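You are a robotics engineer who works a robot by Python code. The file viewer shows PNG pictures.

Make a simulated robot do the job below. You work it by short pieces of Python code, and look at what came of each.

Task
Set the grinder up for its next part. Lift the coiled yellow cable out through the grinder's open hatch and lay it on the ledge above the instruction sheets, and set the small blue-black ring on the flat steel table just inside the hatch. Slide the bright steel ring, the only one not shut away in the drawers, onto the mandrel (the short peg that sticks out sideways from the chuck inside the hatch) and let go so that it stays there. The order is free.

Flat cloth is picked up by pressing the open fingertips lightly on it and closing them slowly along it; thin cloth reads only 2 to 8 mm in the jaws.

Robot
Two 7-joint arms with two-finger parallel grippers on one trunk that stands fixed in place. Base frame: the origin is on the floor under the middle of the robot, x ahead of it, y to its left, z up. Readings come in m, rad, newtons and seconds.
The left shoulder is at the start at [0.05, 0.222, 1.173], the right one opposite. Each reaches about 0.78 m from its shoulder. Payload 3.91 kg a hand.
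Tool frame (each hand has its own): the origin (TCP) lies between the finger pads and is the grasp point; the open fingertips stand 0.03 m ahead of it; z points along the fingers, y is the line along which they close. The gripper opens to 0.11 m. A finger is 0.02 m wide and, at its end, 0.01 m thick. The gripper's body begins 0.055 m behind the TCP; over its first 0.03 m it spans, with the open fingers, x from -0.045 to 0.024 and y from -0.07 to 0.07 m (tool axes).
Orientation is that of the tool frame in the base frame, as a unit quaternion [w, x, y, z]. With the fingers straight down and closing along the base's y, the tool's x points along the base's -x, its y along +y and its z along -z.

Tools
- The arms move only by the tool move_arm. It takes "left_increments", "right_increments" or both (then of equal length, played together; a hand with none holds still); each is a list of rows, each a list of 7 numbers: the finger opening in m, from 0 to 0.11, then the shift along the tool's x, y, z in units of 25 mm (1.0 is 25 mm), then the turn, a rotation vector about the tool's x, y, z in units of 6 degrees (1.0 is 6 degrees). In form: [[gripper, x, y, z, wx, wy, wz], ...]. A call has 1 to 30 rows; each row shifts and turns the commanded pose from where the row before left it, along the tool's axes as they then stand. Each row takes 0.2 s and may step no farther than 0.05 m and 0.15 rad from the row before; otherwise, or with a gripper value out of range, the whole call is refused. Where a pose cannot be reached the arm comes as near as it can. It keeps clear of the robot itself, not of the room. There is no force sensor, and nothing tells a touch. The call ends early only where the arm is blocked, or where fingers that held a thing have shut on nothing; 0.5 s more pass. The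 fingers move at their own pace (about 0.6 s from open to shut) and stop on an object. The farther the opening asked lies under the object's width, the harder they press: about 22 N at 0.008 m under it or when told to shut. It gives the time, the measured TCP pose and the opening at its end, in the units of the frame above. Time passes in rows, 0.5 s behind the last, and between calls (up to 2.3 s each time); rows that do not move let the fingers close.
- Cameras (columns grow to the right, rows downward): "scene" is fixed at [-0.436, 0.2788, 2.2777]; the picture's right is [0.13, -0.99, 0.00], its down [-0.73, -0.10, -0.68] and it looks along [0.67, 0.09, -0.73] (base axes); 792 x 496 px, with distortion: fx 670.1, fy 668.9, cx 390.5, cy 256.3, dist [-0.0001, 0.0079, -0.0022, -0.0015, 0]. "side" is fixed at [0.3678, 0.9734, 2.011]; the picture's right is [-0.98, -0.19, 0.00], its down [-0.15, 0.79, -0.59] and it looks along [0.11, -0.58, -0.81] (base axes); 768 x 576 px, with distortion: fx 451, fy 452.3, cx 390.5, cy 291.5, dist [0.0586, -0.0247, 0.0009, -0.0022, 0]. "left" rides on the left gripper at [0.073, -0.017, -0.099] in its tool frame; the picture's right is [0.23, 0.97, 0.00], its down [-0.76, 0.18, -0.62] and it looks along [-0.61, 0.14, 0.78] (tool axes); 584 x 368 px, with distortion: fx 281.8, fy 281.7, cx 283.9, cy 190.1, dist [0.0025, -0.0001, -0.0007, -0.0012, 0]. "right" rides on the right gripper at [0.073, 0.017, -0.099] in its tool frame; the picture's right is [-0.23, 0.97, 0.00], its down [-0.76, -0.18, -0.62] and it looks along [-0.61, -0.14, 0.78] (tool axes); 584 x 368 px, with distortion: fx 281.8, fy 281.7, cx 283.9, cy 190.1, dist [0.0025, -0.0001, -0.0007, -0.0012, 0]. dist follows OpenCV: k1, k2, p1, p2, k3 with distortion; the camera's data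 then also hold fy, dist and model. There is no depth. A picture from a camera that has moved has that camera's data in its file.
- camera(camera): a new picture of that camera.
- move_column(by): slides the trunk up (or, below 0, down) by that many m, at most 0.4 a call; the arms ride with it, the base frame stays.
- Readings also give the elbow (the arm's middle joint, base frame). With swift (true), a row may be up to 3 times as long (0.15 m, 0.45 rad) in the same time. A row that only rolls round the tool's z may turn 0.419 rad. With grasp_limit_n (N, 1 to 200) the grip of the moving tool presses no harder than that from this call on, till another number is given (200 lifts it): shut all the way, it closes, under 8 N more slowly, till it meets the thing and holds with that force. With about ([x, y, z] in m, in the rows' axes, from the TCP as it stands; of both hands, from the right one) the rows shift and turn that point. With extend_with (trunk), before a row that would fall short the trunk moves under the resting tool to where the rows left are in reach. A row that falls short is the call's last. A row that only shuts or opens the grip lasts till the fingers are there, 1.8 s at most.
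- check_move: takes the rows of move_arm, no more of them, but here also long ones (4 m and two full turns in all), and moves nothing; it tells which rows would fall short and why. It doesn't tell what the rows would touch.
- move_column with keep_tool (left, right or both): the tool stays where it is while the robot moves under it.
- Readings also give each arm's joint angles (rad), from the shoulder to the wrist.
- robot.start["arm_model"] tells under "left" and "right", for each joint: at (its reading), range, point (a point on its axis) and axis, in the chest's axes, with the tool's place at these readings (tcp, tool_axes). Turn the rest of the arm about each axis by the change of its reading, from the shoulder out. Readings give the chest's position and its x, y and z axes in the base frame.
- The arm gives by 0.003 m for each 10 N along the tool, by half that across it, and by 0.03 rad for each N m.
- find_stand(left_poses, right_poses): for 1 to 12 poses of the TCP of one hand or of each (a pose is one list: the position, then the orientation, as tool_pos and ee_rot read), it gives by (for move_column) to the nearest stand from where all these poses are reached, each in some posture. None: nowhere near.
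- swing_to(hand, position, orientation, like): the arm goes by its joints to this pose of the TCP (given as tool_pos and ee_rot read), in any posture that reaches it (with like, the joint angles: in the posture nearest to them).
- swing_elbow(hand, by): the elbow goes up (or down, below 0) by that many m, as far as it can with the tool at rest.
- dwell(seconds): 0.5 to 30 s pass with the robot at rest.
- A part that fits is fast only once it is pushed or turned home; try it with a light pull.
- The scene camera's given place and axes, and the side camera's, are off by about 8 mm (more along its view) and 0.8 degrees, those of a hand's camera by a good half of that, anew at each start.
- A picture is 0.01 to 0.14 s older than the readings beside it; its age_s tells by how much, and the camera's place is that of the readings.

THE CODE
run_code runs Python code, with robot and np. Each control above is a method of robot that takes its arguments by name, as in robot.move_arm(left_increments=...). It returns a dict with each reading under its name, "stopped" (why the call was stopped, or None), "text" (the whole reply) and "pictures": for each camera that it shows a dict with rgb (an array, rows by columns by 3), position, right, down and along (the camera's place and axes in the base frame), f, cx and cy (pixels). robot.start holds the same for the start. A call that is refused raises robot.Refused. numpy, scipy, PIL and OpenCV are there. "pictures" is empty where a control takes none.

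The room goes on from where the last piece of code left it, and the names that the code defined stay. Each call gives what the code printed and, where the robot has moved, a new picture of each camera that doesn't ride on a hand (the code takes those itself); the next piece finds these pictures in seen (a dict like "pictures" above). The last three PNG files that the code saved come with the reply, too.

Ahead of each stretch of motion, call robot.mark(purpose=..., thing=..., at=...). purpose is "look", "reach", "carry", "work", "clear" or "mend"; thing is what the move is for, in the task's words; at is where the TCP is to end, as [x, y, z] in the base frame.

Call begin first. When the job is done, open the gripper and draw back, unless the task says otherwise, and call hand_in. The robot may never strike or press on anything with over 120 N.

Request:
begin()

```text
The code runs in /workdir/runs/start0.
time_s: 0.0
left_tool_pos: [0.3765, 0.2206, 1.1885]
left_ee_rot: [-0.001, -0.001, 1.0, -0.001]
left_grip_width: 0.11
left_joint angles: [2.004, 0.897, -1.407, 1.848, 1.995, -1.962, 1.059]
left_elbow: [0.232, 0.4429, 1.2579]
right_tool_pos: [0.4634, -0.1168, 1.0743]
right_ee_rot: [0.0, 0.0, 1.0, 0.0]
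right_grip_width: 0.1098
right_joint angles: [1.773, 0.541, -1.548, 1.6, -1.393, 1.691, -2.068]
right_elbow: [0.3101, -0.3593, 1.2271]
trunk travel left (down, up): [-0.415, 0.067]
chest position: [0.0002, -0.0016, 1.1732]
chest axes: [[1.0, 0.0, 0.0], [0.0, 1.0, 0.0], [0.0, 0.0, 1.0]]
at 0 s; pictures: scene, side
```

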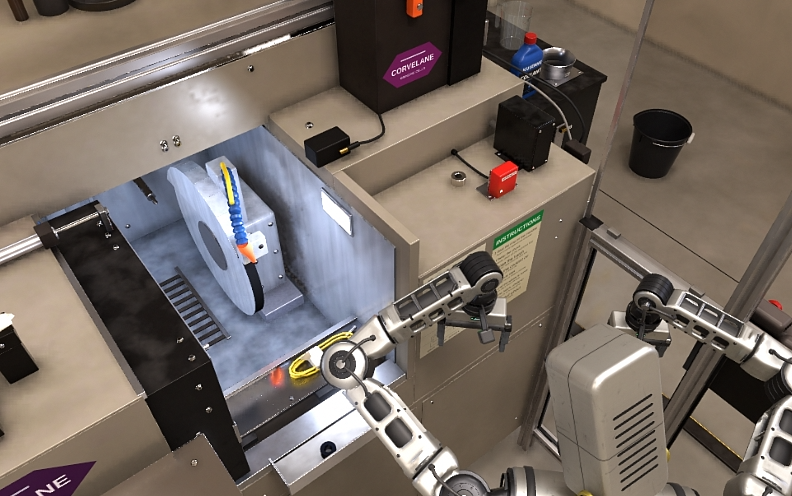

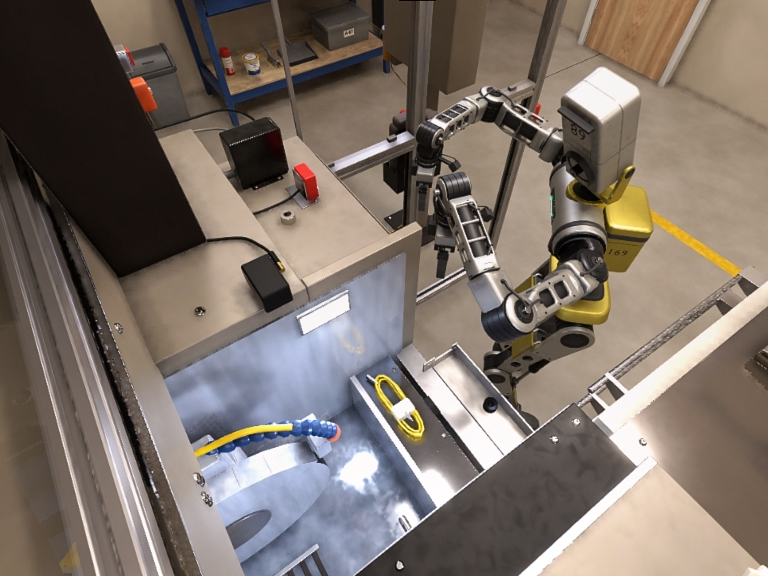

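```python
import cv2, json
from PIL import Image
from scipy.spatial.transform import Rotation as R
print({k:(v if k not in('pictures',) else list(v)) for k,v in robot.start.items()})
P=robot.start['pictures']
for k in P: print(k,{a:b for a,b in P[k].items() if a!='rgb'})
def crop(p,box,s,name):
    im=Image.fromarray(p['rgb'] if isinstance(p,dict) else p).crop(box); im=im.resize((im.width*s,im.height*s),Image.BICUBIC); im.save(name)
crop(P['scene'],(130,250,450,496),4,'a.png')
crop(P['side'],(300,320,560,576),4,'b.png')
cl=robot.camera(camera='left');cr=robot.camera(camera='right')
Image.fromarray(np.vstack([cl['pictures']['left']['rgb'],cr['pictures']['right']['rgb']])).resize((1168,1472)).save('c.png')
```

```text
{'stopped': None, 'text': 'time_s: 0.0\nleft_tool_pos: [0.3765, 0.2206, 1.1885]\nleft_ee_rot: [-0.001, -0.001, 1.0, -0.001]\nleft_grip_width: 0.11\nleft_joint angles: [2.004, 0.897, -1.407, 1.848, 1.995, -1.962, 1.059]\nleft_elbow: [0.232, 0.4429, 1.2579]\nright_tool_pos: [0.4634, -0.1168, 1.0743]\nright_ee_rot: [0.0, 0.0, 1.0, 0.0]\nright_grip_width: 0.1098\nright_joint angles: [1.773, 0.541, -1.548, 1.6, -1.393, 1.691, -2.068]\nright_elbow: [0.3101, -0.3593, 1.2271]\ntrunk travel left (down, up): [-0.415, 0.067]\nchest position: [0.0002, -0.0016, 1.1732]\nchest axes: [[1.0, 0.0, 0.0], [0.0, 1.0, 0.0], [0.0, 0.0, 1.0]]', 'time_s': 0.0, 'left_tool_pos': [0.3765, 0.2206, 1.1885], 'left_ee_rot': [-0.001, -0.001, 1.0, -0.001], 'left_grip_width': 0.11, 'left_joint angles': [2.004, 0.897, -1.407, 1.848, 1.995, -1.962, 1.059], 'left_elbow': [0.232, 0.4429, 1.2579], 'right_tool_pos': [0.4634, -0.1168, 1.0743], 'right_ee_rot': [0.0, 0.0, 1.0, 0.0], 'right_grip_width': 0.1098, 'right_joint angles': [1.773, 0.541, -1.548, 1.6, -1.393, 1.691, -2.068], 'right_elbow': [0.3101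, -0.3593, 1.2271], 'trunk travel left (down, up)': [-0.415, 0.067], 'chest position': [0.0002, -0.0016, 1.1732], 'chest axes': [[1.0, 0.0, 0.0], [0.0, 1.0, 0.0], [0.0, 0.0, 1.0]], 'pictures': ['scene', 'right', 'left', 'side'], 'arm_model': {'left': {'at': [2.00277, 0.89797, -1.40743, 1.84883, 1.99456, -1.96158, 1.05854], 'range': [[-1.15192, 2.96706], [-0.40143, 2.56563], [-2.56563, 2.56563], [0.03491, 2.51327], [-2.86234, 2.86234], [-2.00713, 2.00713], [-3.00197, 3.00197]], 'point': [[0.05, 0.1578, 0.0], [0.05, 0.2222, 0.0], [0.1005, 0.2921, 0.0233], [0.2311, 0.4427, 0.0871], [0.2872, 0.3801, 0.1298], [0.3759, 0.2222, 0.2044], [0.3759, 0.2222, 0.1494]], 'axis': [[0.0, -1.0, 0.0], [-0.4187, 0.0, 0.9081], [-0.566, -0.782, -0.2609], [0.5286, -0.1013, -0.8428], [-0.4531, 0.806, -0.381], [-0.8717, -0.49, 0.0001], [0.0, 0.0001, 1.0]], 'slides': [False, False, False, False, False, False, False], 'tcp': [0.3759, 0.2222, 0.0144], 'tool_axes': [[-1.0, 0.0001, 0.0], [0.0001, 1.0, -0.0001], [0.0, -0.0001, -1.0]]}, 'right': {'at': [1.77238, 0.54053, -1.54811, 1.60117, -1.39312, 1.69087, -2.06787], 'range': [[-1.15192, 2.96706], [-0.40143, 2.56563], [-2.56563, 2.56563], [0.03491, 2.51327], [-2.86234, 2.86234], [-2.00713, 2.00713], [-3.00197, 3.00197]], 'point': [[0.05, -0.1578, 0.0], [0.05, -0.2222, 0.0], [0.125, -0.2682, 0.0153], [0.31, -0.3582, 0.0536], [0.3708, -0.2876, 0.0682], [0.4635, -0.1167, 0.0917], [0.4635, -0.1167, 0.0367]], 'axis': [[0.0, -1.0, 0.0], [0.2002, 0.0, -0.9797], [0.8401, -0.5145, 0.1717], [-0.2116, -0.0195, 0.9772], [0.4737, 0.8725, 0.12], [-0.8788, 0.4772, 0.0001], [0.0, 0.0002, -1.0]], 'slides': [False, False, False, False, False, False, False], 'tcp': [0.4635, -0.1167, -0.0983], 'tool_axes': [[-1.0, 0.0003, 0.0], [0.0003, 1.0, 0.0002], [0.0, 0.0002, -1.0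]]}}}
scene {'position': array([-0.436 ,  0.2788,  2.2777]), 'right': array([ 0.1305, -0.9915,  0.    ]), 'down': array([-0.7271, -0.0957, -0.6798]), 'along': array([ 0.674 ,  0.0887, -0.7334]), 'f': 670.1, 'cx': 390.5, 'cy': 256.3, 'fy': 668.9, 'dist': array([-0.0001,  0.0079, -0.0022, -0.0015,  0.    ]), 'model': 'radial', 'age_s': 0.03}
right {'position': array([ 0.3894, -0.0978,  1.1721]), 'right': array([ 2.274e-01,  9.738e-01, -8.000e-04]), 'down': array([ 0.7621, -0.1775,  0.6226]), 'along': array([ 0.6061, -0.1423, -0.7826]), 'f': 281.8, 'cx': 283.9, 'cy': 190.1, 'fy': 281.7, 'dist': array([ 0.0025, -0.0001, -0.0007, -0.0012,  0.    ]), 'model': 'radial', 'age_s': 0.02}
left {'position': array([0.3029, 0.2039, 1.2873]), 'right': array([-0.2263,  0.9741, -0.0011]), 'down': array([0.7621, 0.1777, 0.6226]), 'along': array([ 0.6067,  0.1401, -0.7825]), 'f': 281.8, 'cx': 283.9, 'cy': 190.1, 'fy': 281.7, 'dist': array([ 0.0025, -0.0001, -0.0007, -0.0012,  0.    ]), 'model': 'radial', 'age_s': 0.041}
side {'position': array([0.3678, 0.9734, 2.011 ]), 'right': array([-0.9822, -0.1876,  0.    ]), 'down': array([-0.1512,  0.7917, -0.5919]), 'along': array([ 0.1111, -0.5814, -0.806 ]), 'f': 451.0, 'cx': 390.5, 'cy': 291.5, 'fy': 452.3, 'dist': array([ 0.0586, -0.0247,  0.0009, -0.0022,  0.    ]), 'model': 'radial', 'age_s': 0.031}
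at 0 s; pictures: a.png, b.png, c.png
```

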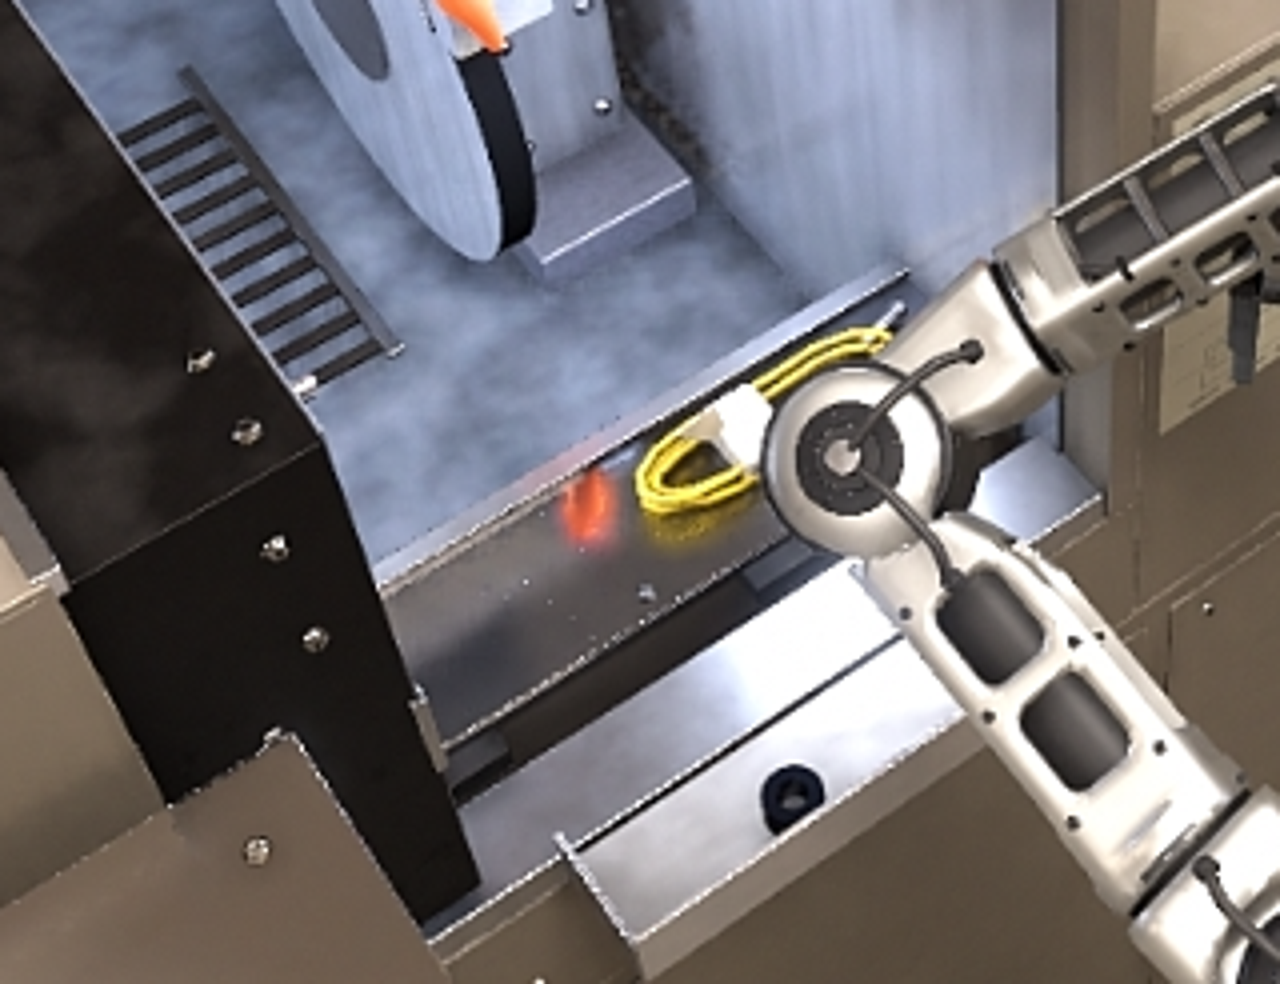

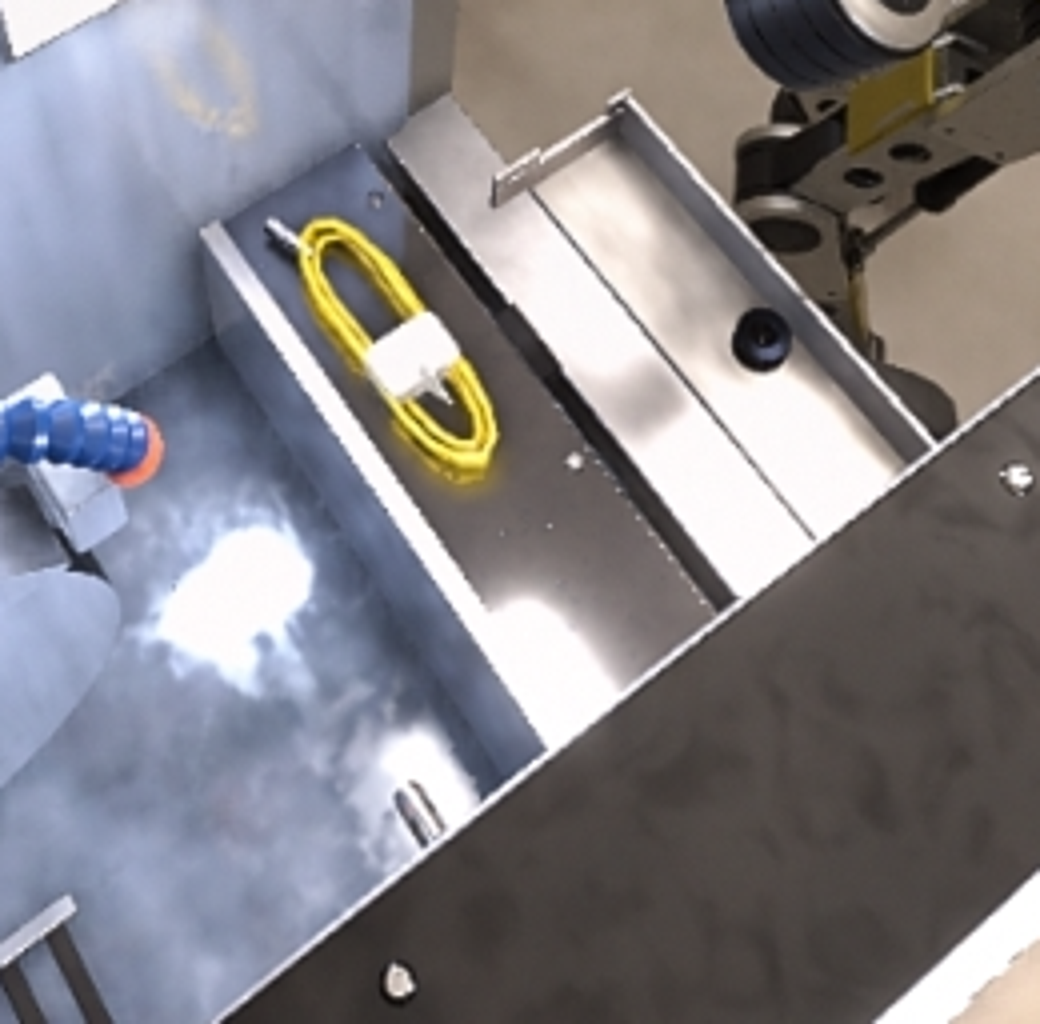

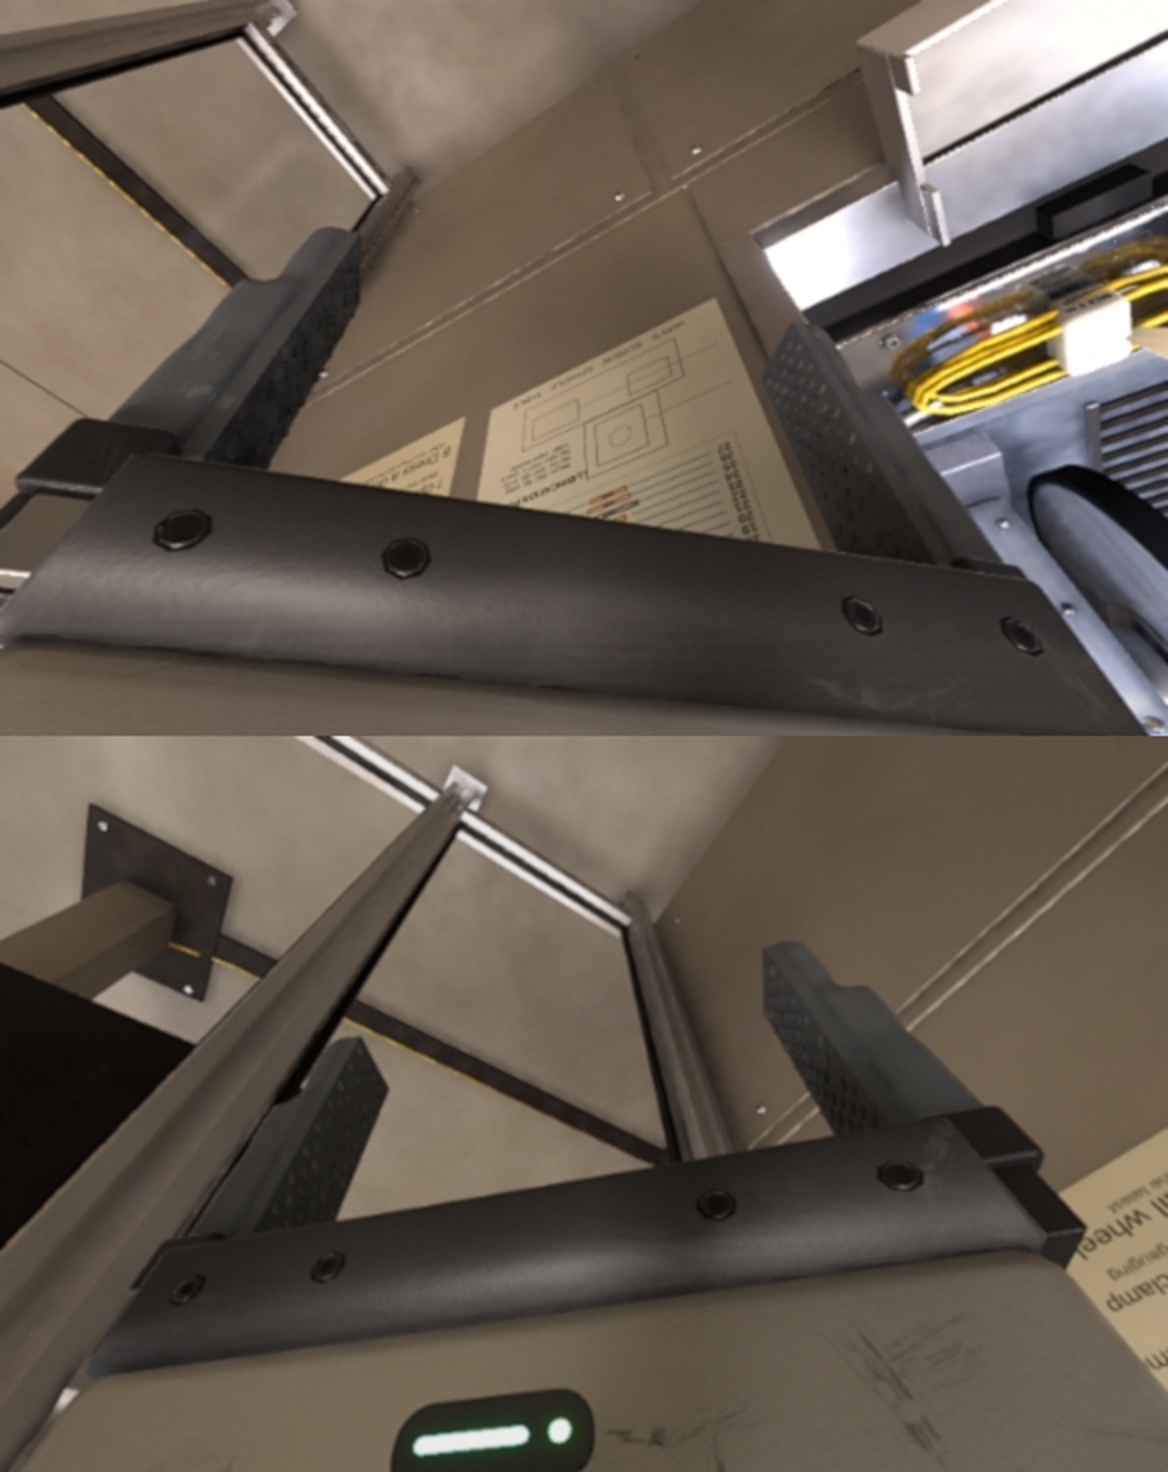

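```python
def Kd(p):
    return np.array([[p['f'],0,p['cx']],[0,p.get('fy',p['f']),p['cy']],[0,0,1.]]), np.array(p.get('dist',np.zeros(5)),float)
def Rc(p):
    M=np.array([p['right'],p['down'],p['along']],float)
    u,s,vt=np.linalg.svd(M); return u@vt
def ray(p,uv):
    K,d=Kd(p); n=cv2.undistortPoints(np.array([[uv]],float),K,d)[0,0]
    v=Rc(p).T@np.array([n[0],n[1],1]); return np.array(p['position'],float),v/np.linalg.norm(v)
def proj(p,X):
    K,d=Kd(p); X=np.atleast_2d(np.array(X,float)); Xc=(X-p['position'])@Rc(p).T
    return cv2.projectPoints(Xc,np.zeros(3),np.zeros(3),K,d)[0][:,0].squeeze()
def tri(*obs):
    A=np.zeros((3,3));b=np.zeros(3);rs=[]
    for p,uv in obs:
        o,v=ray(p,uv);M=np.eye(3)-np.outer(v,v);A+=M;b+=M@o;rs.append((o,M))
    X=np.linalg.solve(A,b); return X,[float(np.linalg.norm(M@(X-o))) for o,M in rs]
def onz(p,uv,z):
    o,v=ray(p,uv); return o+v*(z-o[2])/v[2]
np.set_printoptions(precision=4,suppress=True,linewidth=150)
from PIL import ImageDraw
def crop(p,box,s,name=None,grid=10,pts=None,gamma=1):
    a=p['rgb'] if isinstance(p,dict) else p
    if gamma!=1: a=(255*(a/255.)**gamma).astype(np.uint8)
    im=Image.fromarray(a).crop(box); im=im.resize((im.width*s,im.height*s),Image.BICUBIC)
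    d=ImageDraw.Draw(im)
    if grid:
        for x in range((box[0]//grid+1)*grid,box[2],grid):
            X=(x-box[0]+.5)*s; d.line([(X,0),(X,8)],fill=(0,255,0)); d.text((X-8,9),str(x),fill=(0,255,0))
            for y in range((box[1]//grid+1)*grid,box[3],grid):
                Y=(y-box[1]+.5)*s; d.point([(X,Y),(X+1,Y),(X,Y+1),(X-1,Y),(X,Y-1)],fill=(0,255,0))
        for y in range((box[1]//grid+1)*grid,box[3],grid):
            Y=(y-box[1]+.5)*s; d.line([(0,Y),(8,Y)],fill=(0,255,0)); d.text((10,Y-5),str(y),fill=(0,255,0))
    if pts is not None:
        for u,v in np.atleast_2d(pts):
            X=(u-box[0]+.5)*s;Y=(v-box[1]+.5)*s; d.ellipse([X-1.5,Y-1.5,X+1.5,Y+1.5],fill=(255,0,255))
    if name: im.save(name)
    return im
S0=P['scene'];D0=P['side'];L0=cl['pictures']['left']
crop(S0,(290,70,610,300),4,'a.png',20)
crop(D0,(170,100,450,330),4,'b.png',20)
crop(S0,(140,320,360,496),6,'c.png',20)
```

```text
at 0 s; pictures: a.png, b.png, c.png
```

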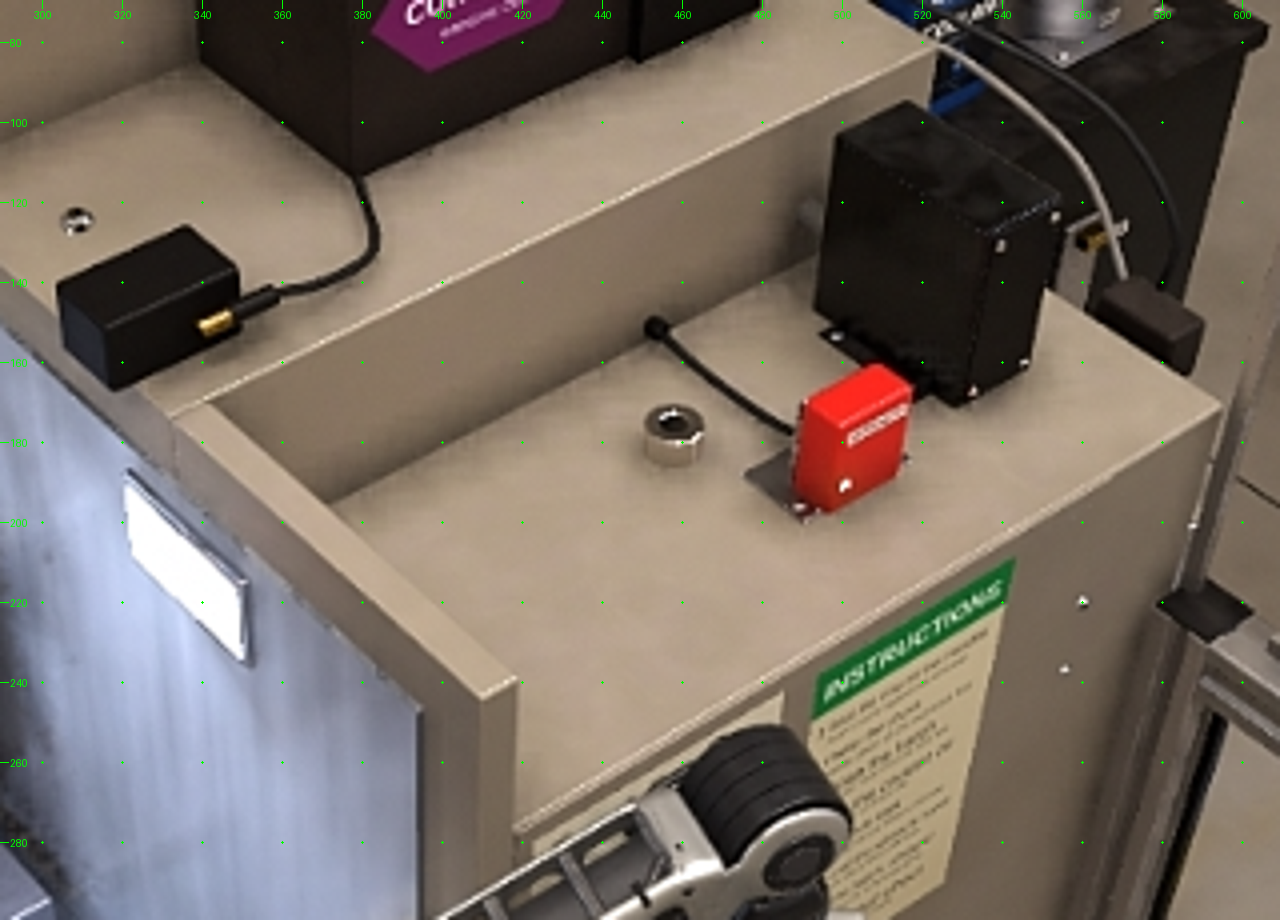

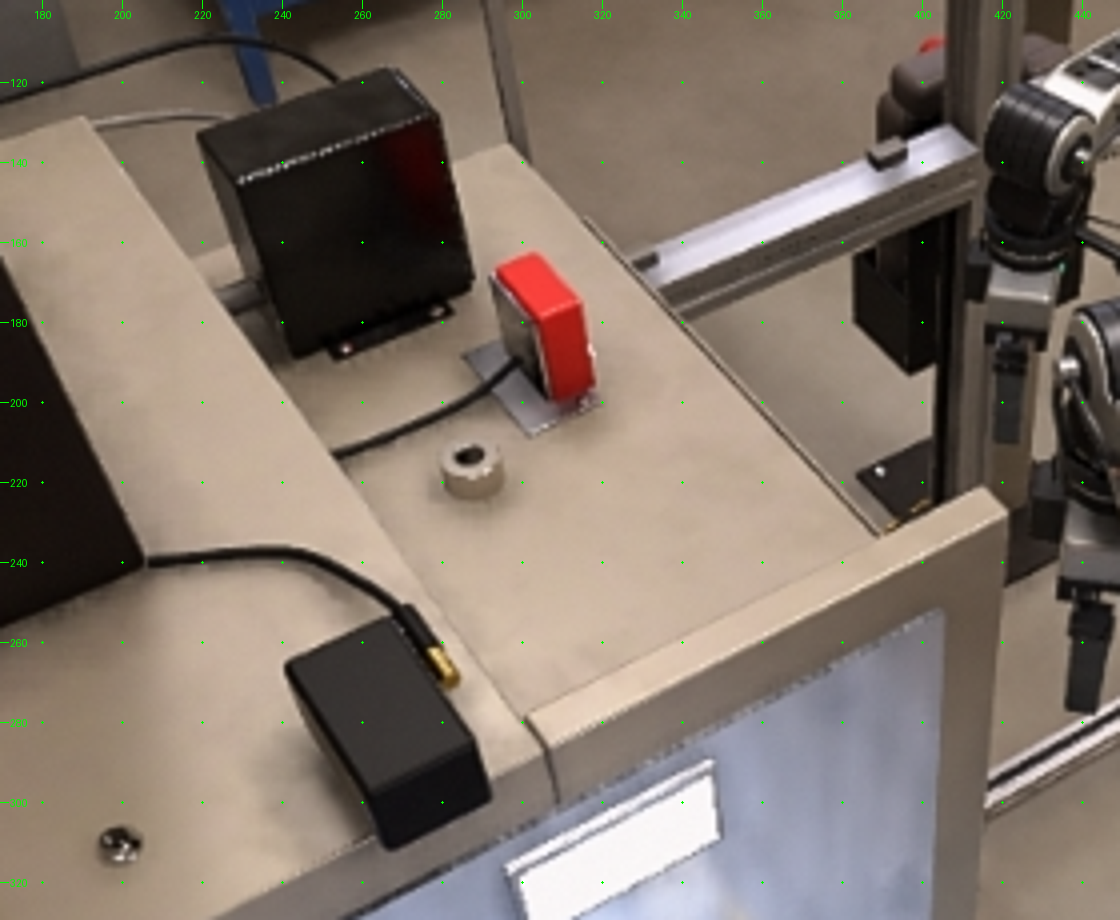

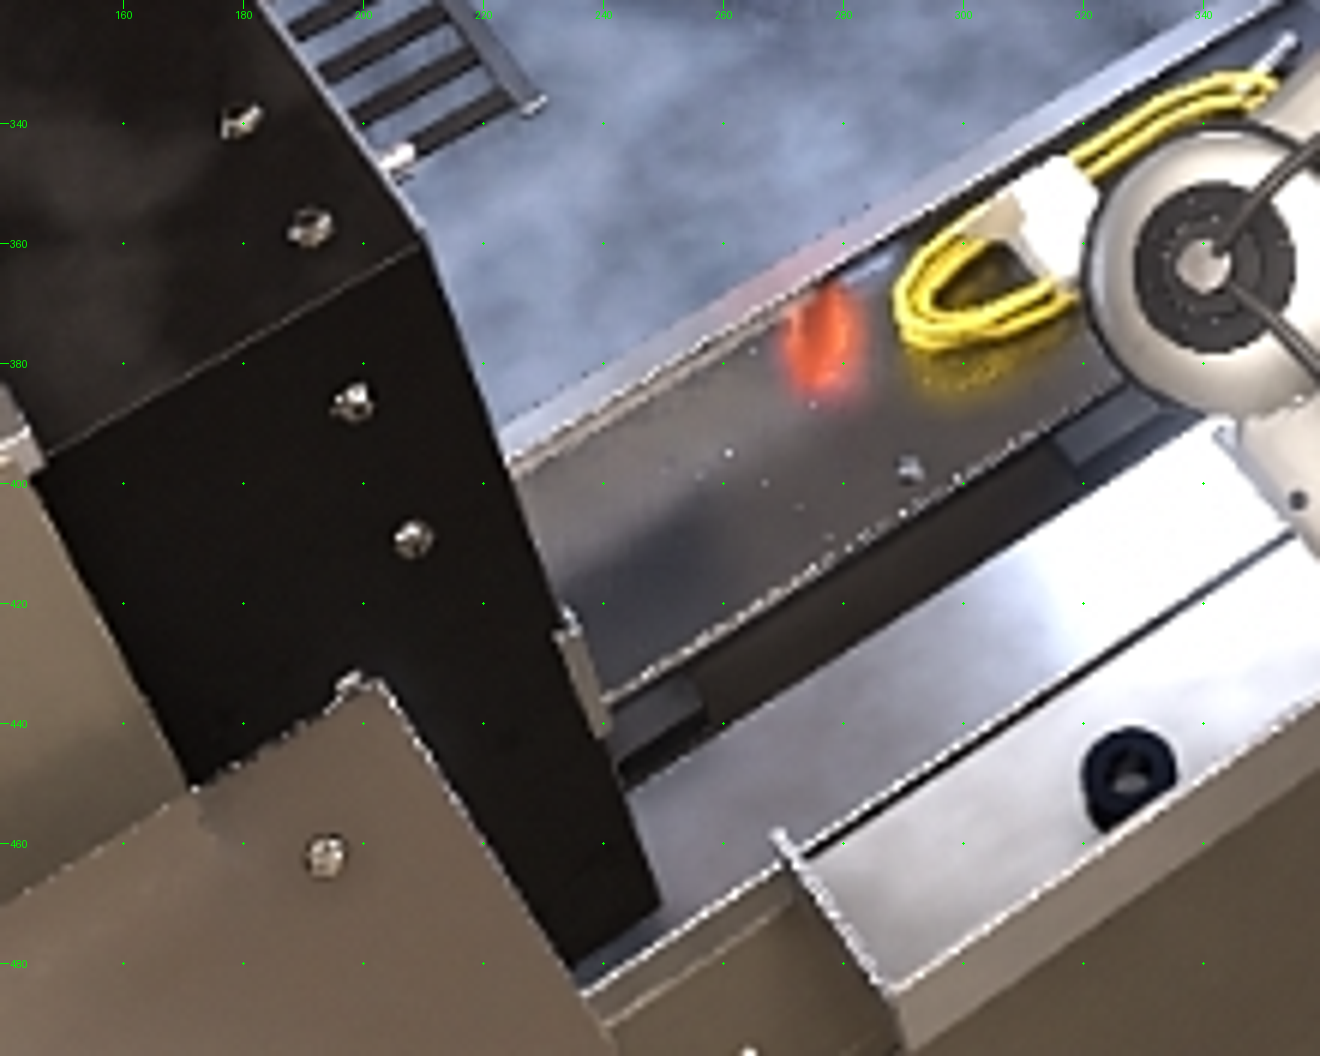

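```python
crop(D0,(335,330,545,490),6,'a.png',10)
crop(D0,(360,380,680,576),4,'b.png',20)
crop(L0,(330,0,584,230),5,'c.png',20)
```

```text
at 0 s; pictures: a.png, b.png, c.png
```

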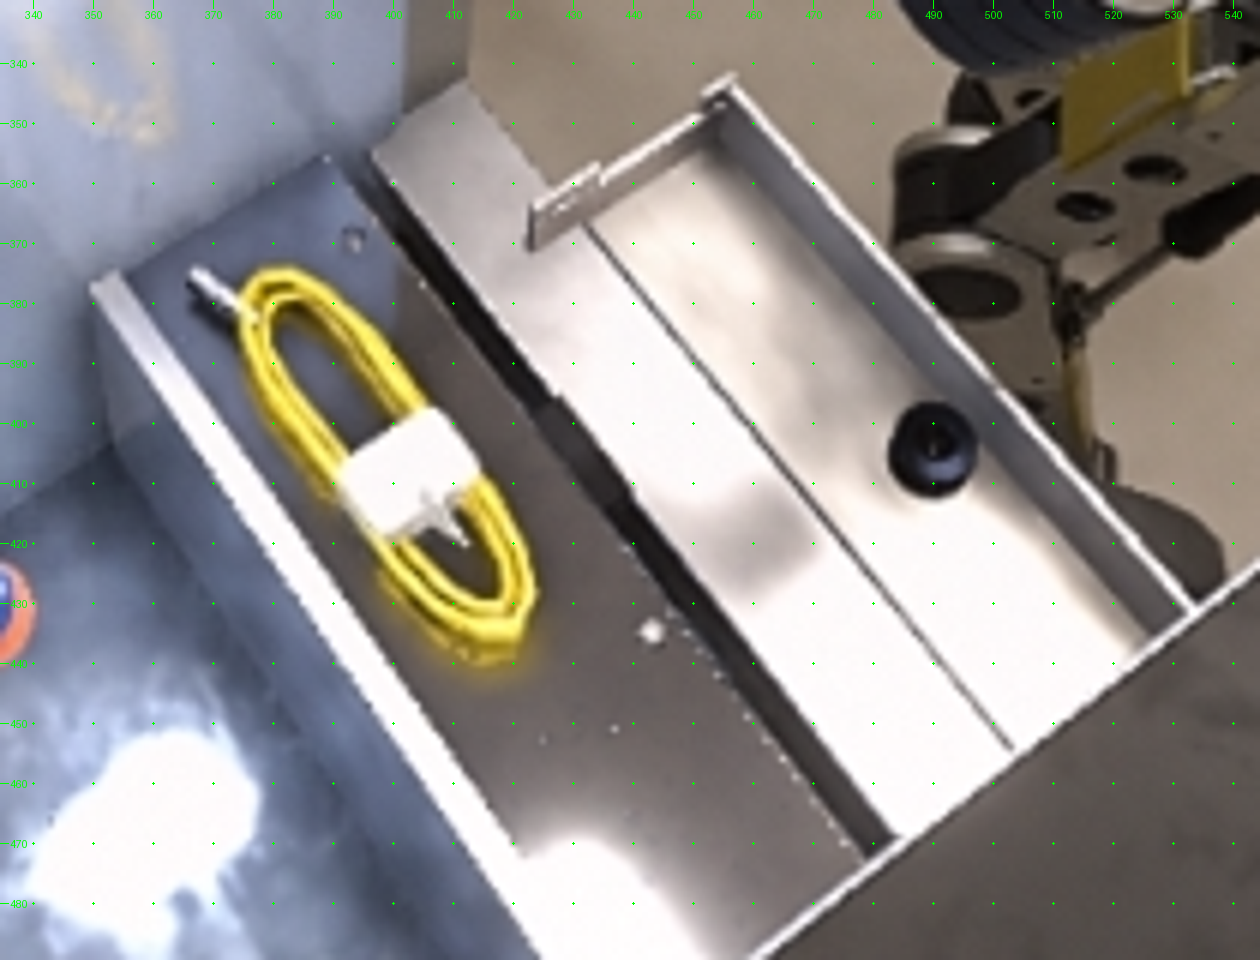

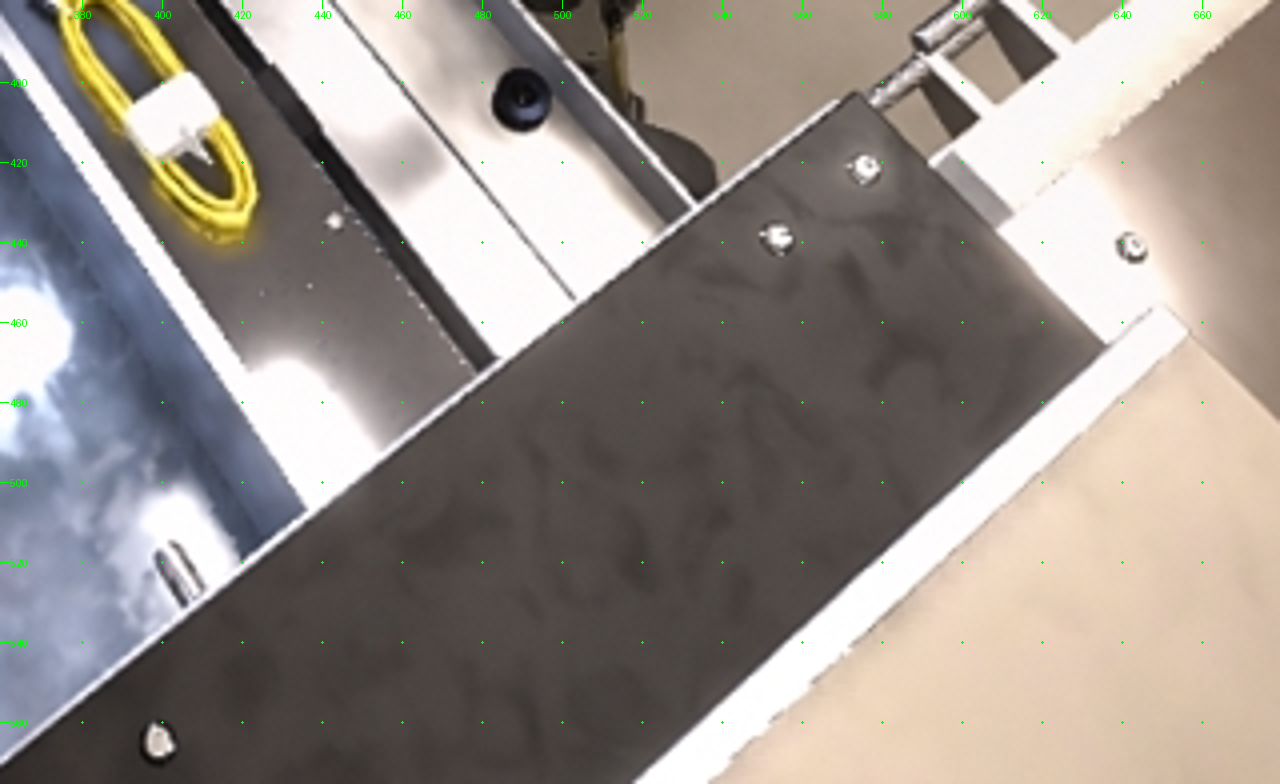

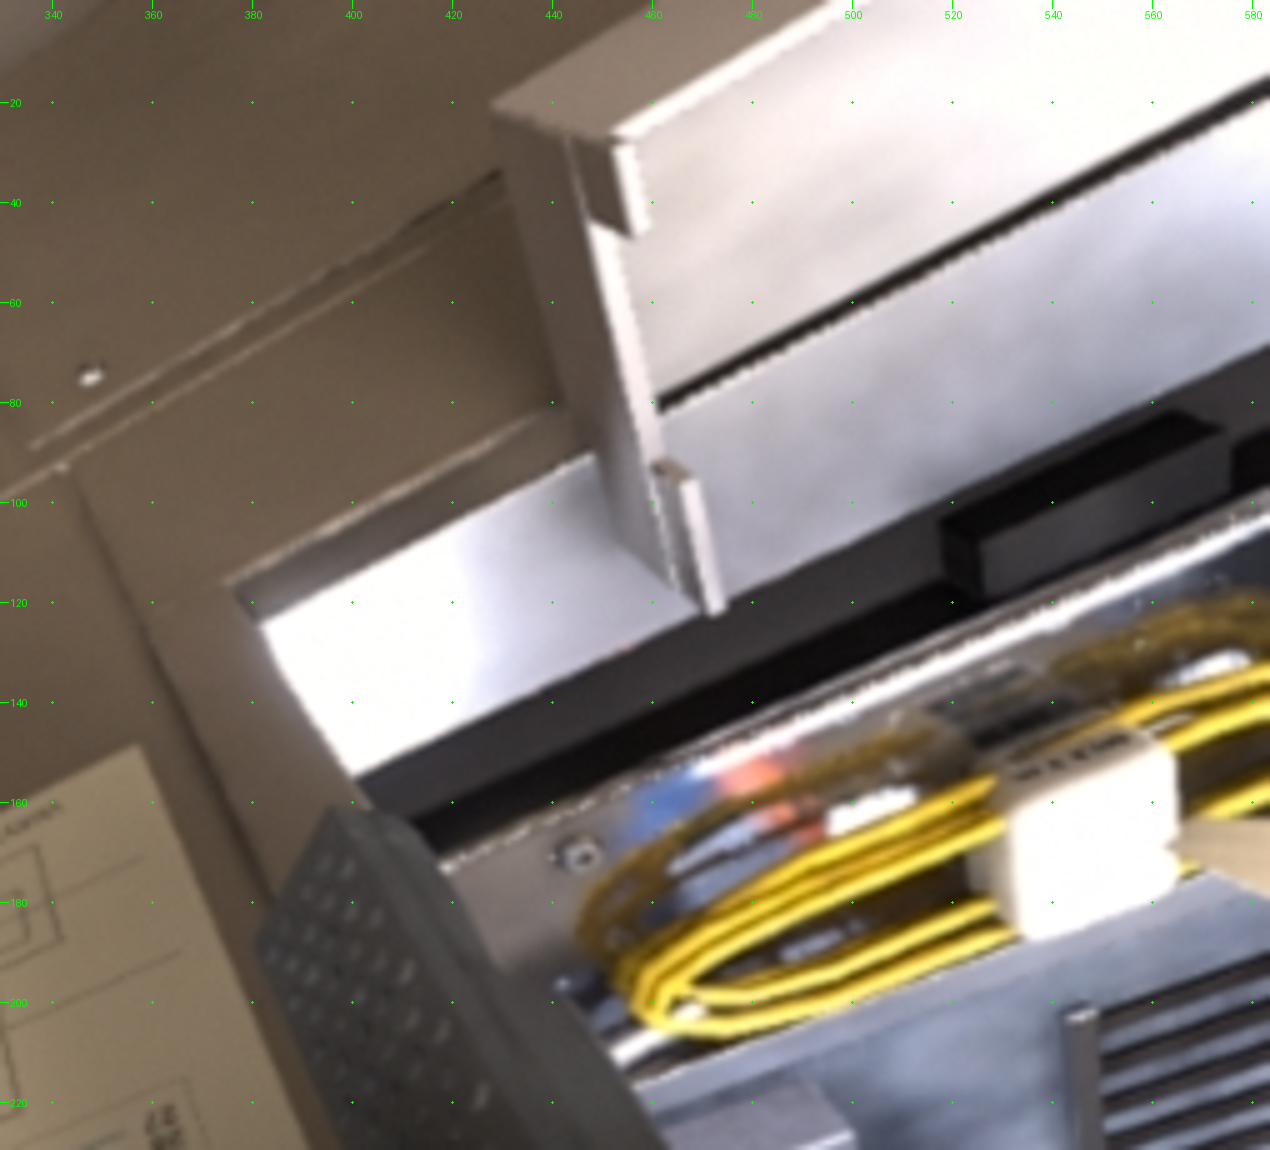

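```python
from scipy.optimize import least_squares
OBS={
'steel':{'S':(458,175.5),'D':(287,213.3)},
'topscrew':{'S':(308.5,124.5),'D':(199.5,310.5)},
'ledgeFR':{'S':(594.5,170.5),'D':(296.5,135.5)},
'wallFL':{'S':(410.5,243.5),'D':(421,227.5)},
'wallFR':{'S':(418.5,239),'D':(415.5,221)},
'stepR':{'S':(523,80),'D':(190,128.5)},
'bb1':{'S':(554,118.5),'D':(267,116.5)},
'bb2':{'S':(498.5,103.5),'D':(229,145)},
'bb3':{'S':(516,94.5),'D':(219,133)},
'tscrew':{'S':(291,397.5),'D':(443,434.7)},
'dark':{'S':(328,447.5),'D':(490,403)},
'hood':{'S':(210,359.5),'D':(573,402)},
'hs1':{'S':(191,357.3),'D':(575.3,421.3)},
'hs2':{'S':(179.5,339.5),'D':(553.5,438.7)},
'mtip':{'S':(207.5,345),'D':(401,516)},
'plug':{'S':(354,326.5),'D':(367.5,375)},
'rail':{'S':(356.5,317.5),'D':(354,374.5)},
'grate':{'S':(229,337),'D':(317.5,546),'L0':(545.5,202.5)},
'tscrew2':{'D':(393.5,369.3),'L0':(445,171)},
'trayc':{'D':(456.5,342),'L0':(453,28)},
'trayc2':{'D':(423,364),'L0':(472.5,122)},
'sill':{'S':(405,373.5),'D':(412,343),'L0':(382,124)},
'red1':{'S':(509,160.5),'D':(294,165.5)},
'red2':{'S':(499,176),'D':(314.5,175)},
'sb1':{'S':(335.5,125.5),'D':(241,265.5)},
'sb2':{'S':(316,151),'D':(288,284.5)},
'wallB':{'S':(341,169),'D':(301,278)},
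}
CAMS={'S':S0,'D':D0,'L0':L0}
for k,o in OBS.items():
    X,e=tri(*[(CAMS[c],uv) for c,uv in o.items()]); print(k,X,np.round(e,4))
```

```text
steel [0.7394 0.2798 1.2885] [0.0011 0.0011]
topscrew [0.7564 0.6191 1.3851] [0. 0.]
ledgeFR [ 0.8215 -0.034   1.2667] [0.0031 0.0031]
wallFL [0.426  0.3551 1.3792] [0.0007 0.0007]
wallFR [0.4389 0.3413 1.3804] [0.0003 0.0003]
stepR [0.9968 0.1473 1.3828] [0.003 0.003]
bb1 [0.8336 0.0811 1.3934] [0.0029 0.0029]
bb2 [0.875  0.2042 1.3953] [0.0015 0.0015]
bb3 [0.9154 0.1652 1.3945] [0.0028 0.0028]
tscrew [0.3142 0.6009 0.9655] [0.0009 0.0009]
dark [0.2104 0.4978 0.9554] [0.0001 0.0001]
hood [0.1455 0.6529 1.3541] [0.002 0.002]
hs1 [0.1444 0.684  1.3563] [0.0022 0.0022]
hs2 [0.1765 0.7156 1.3557] [0.0017 0.0017]
mtip [0.3793 0.7987 1.0399] [0.0013 0.0013]
plug [0.5178 0.4928 0.9784] [0.0004 0.0004]
rail [0.553  0.493  0.9684] [0.0003 0.0003]
grate [0.5622 0.8497 0.8188] [0.0065 0.0036 0.0067]
tscrew2 [0.4602 0.4627 0.9761] [0.003 0.003]
trayc [0.3108 0.3651 0.9921] [0.0007 0.0007]
trayc2 [0.3876 0.4424 0.9904] [0.0015 0.0015]
sill [0.4265 0.3613 0.9451] [0.005  0.0018 0.0054]
red1 [0.7493 0.1712 1.335 ] [0.0013 0.0013]
red2 [0.6946 0.1921 1.3337] [0.0017 0.0017]
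sb1 [0.7029 0.5459 1.4275] [0.0006 0.0006]
sb2 [0.6141 0.5692 1.4271] [0.0003 0.0003]
wallB [0.6151 0.5208 1.3839] [0.001 0.001]
at 0 s; pictures: none, as the robot has not moved
```

```python
def adj(p,d):
    q=dict(p); Rm=Rc(p); 
    q['position']=np.array(p['position'])+Rm.T@d[:3]
    M=R.from_rotvec(d[3:]).as_matrix().T@Rm
    q['right'],q['down'],q['along']=M; return q
def BA(OBS,CAMS,extra=None,sig=0.7):
    keys=list(OBS); groups=['S','D','L','R']
    X0=np.array([tri(*[(CAMS[c],uv) for c,uv in OBS[k].items()])[0] for k in keys])
    pri={'S':[.006,.006,.01]+[.01]*3,'D':[.006,.006,.01]+[.01]*3,'L':[.003,.003,.005]+[.005]*3,'R':[.003,.003,.005]+[.005]*3}
    def f(x):
        ds={g:x[6*i:6*i+6] for i,g in enumerate(groups)}; X=x[24:].reshape(-1,3)
        r=[ds[g]/pri[g] for g in groups]
        for c in CAMS:
            idx=[i for i,k in enumerate(keys) if c in OBS[k]]
            if not idx: continue
            q=adj(CAMS[c],ds[c[0]])
            r.append(((proj(q,X[idx]).reshape(-1,2)-np.array([OBS[keys[i]][c] for i in idx]))/sig).ravel())
        if extra: r.append(extra(dict(zip(keys,X)),ds))
        return np.concatenate(r)
    s=least_squares(f,np.r_[np.zeros(24),X0.ravel()],loss='soft_l1',x_scale=0.01)
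    ds={g:s.x[6*i:6*i+6] for i,g in enumerate(groups)}
    return dict(zip(keys,s.x[24:].reshape(-1,3))),ds,s
def ex(X,ds):
    z=lambda k:X[k][2]
    return np.array([z('wallFL')-z('stepR'),z('wallFR')-z('wallB'),z('wallB')-z('stepR'),z('bb1')-z('bb2'),z('tscrew')-z('tscrew2'),z('trayc')-z('trayc2')])/0.0015
X,ds,s=BA(OBS,CAMS,ex)
print(ds,s.cost)
A=np.radians(45); U=np.array([np.cos(A),np.sin(A),0]);V=np.array([-np.sin(A),np.cos(A),0]);Z=np.array([0,0,1.]);M=np.array([U,V,Z])
for k in X: print(k,X[k],M@X[k],{c:np.round(proj(adj(CAMS[c],ds[c[0]]),X[k])-uv,1).tolist() for c,uv in OBS[k].items()})
```

```text
{'S': array([ 0.0009, -0.004 ,  0.0066,  0.0013, -0.0015,  0.004 ]), 'D': array([-0.0013, -0.0015, -0.0065,  0.0039,  0.0018,  0.0019]), 'L': array([ 0.0003, -0.0017, -0.0004,  0.0019,  0.0009, -0.0016]), 'R': array([-0., -0., -0.,  0.,  0.,  0.])} 5.99734029999157
steel [0.737  0.2809 1.298 ] [ 0.7198 -0.3225  1.298 ] {'S': [0.1, -0.1], 'D': [0.1, 0.1]}
topscrew [0.7572 0.6179 1.3916] [ 0.9723 -0.0985  1.3916] {'S': [0.1, -0.1], 'D': [0.1, 0.1]}
ledgeFR [ 0.8163 -0.0298  1.2781] [ 0.5562 -0.5983  1.2781] {'S': [-0.0, 0.1], 'D': [-0.1, -0.1]}
wallFL [0.4248 0.3563 1.3892] [ 0.5523 -0.0484  1.3892] {'S': [-0.3, -0.1], 'D': [0.1, -0.4]}
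wallFR [0.4377 0.3425 1.3898] [ 0.5517 -0.0673  1.3898] {'S': [-0.0, -0.2], 'D': [0.1, -0.1]}
stepR [0.9943 0.1478 1.3901] [ 0.8076 -0.5985  1.3901] {'S': [0.2, 0.4], 'D': [-0.2, 0.2]}
bb1 [0.8294 0.0837 1.4032] [ 0.6457 -0.5273  1.4032] {'S': [-0.1, 0.0], 'D': [0.0, -0.2]}
bb2 [0.8725 0.205  1.4035] [ 0.7619 -0.472   1.4035] {'S': [0.2, -0.2], 'D': [0.1, 0.4]}
bb3 [0.9119 0.1665 1.4033] [ 0.7626 -0.5271  1.4033] {'S': [-0.1, 0.1], 'D': [-0.1, -0.1]}
tscrew [0.3151 0.6016 0.9788] [0.6482 0.2026 0.9788] {'S': [0.2, -0.1], 'D': [0.1, 0.2]}
dark [0.2117 0.4995 0.9699] [0.5029 0.2035 0.9699] {'S': [-0.1, 0.1], 'D': [-0.1, -0.1]}
hood [0.1474 0.653  1.363 ] [0.566  0.3575 1.363 ] {'S': [0.1, -0.0], 'D': [0.0, 0.1]}
hs1 [0.1465 0.684  1.365 ] [0.5873 0.3801 1.365 ] {'S': [0.2, -0.1], 'D': [0.1, 0.2]}
hs2 [0.1786 0.7155 1.3642] [0.6322 0.3797 1.3642] {'S': [-0.2, 0.1], 'D': [-0.1, -0.1]}
mtip [0.3806 0.7979 1.0518] [0.8333 0.295  1.0518] {'S': [0.2, -0.1], 'D': [0.1, 0.1]}
plug [0.5168 0.4937 0.9916] [ 0.7146 -0.0163  0.9916] {'S': [0.2, -0.2], 'D': [0.1, 0.2]}
rail [0.5518 0.4939 0.9816] [ 0.7394 -0.041   0.9816] {'S': [0.2, -0.2], 'D': [0.1, 0.2]}
grate [0.5629 0.8493 0.8226] [0.9985 0.2025 0.8226] {'S': [-1.1, 0.3], 'D': [-0.3, -0.6], 'L0': [-0.0, -0.1]}
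tscrew2 [0.4586 0.4593 0.9787] [0.6491 0.0005 0.9787] {'D': [-0.3, -0.2], 'L0': [0.1, -0.1]}
trayc [0.309  0.3625 0.9952] [0.4748 0.0379 0.9952] {'D': [0.1, 0.6], 'L0': [-0.1, -0.0]}
trayc2 [0.3853 0.4385 0.9943] [0.5825 0.0376 0.9943] {'D': [0.3, -0.3], 'L0': [0.1, 0.2]}
sill [0.4254 0.3608 0.9531] [ 0.5559 -0.0457  0.9531] {'S': [-0.0, -0.1], 'D': [-0.2, -0.1], 'L0': [0.0, -0.1]}
red1 [0.7463 0.1731 1.3446] [ 0.6501 -0.4053  1.3446] {'S': [0.1, -0.3], 'D': [0.2, 0.3]}
red2 [0.6918 0.1939 1.3433] [ 0.6263 -0.3521  1.3433] {'S': [0.0, -0.0], 'D': [0.0, 0.0]}
sb1 [0.7031 0.5449 1.434 ] [ 0.8825 -0.1119  1.434 ] {'S': [-0.1, 0.1], 'D': [-0.0, -0.1]}
sb2 [0.6145 0.5683 1.4336] [ 0.8363 -0.0327  1.4336] {'S': [-0.1, 0.2], 'D': [-0.1, -0.1]}
wallB [0.6153 0.52   1.3902] [ 0.8028 -0.0674  1.3902] {'S': [-0.1, 0.6], 'D': [-0.3, -0.1]}
at 0 s; pictures: none, as the robot has not moved
```

```python
S=adj(S0,ds['S']);D=adj(D0,ds['D'])
crop(S0,(30,110,350,340),4,'a.png',20)
crop(D0,(150,360,430,576),4,'b.png',20)
im=Image.new('RGB',(1280,1280))
im.paste(crop(S0,(442,162,474,194),20,None,4),(0,0));im.paste(crop(D0,(272,201,304,233),20,None,4),(640,0))
im.paste(crop(S0,(312,434,344,466),20,None,4,gamma=.6),(0,640));im.paste(crop(D0,(388,505,420,537),20,None,4),(640,640));im.save('c.png')
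```

```text
at 0 s; pictures: a.png, b.png, c.png
```

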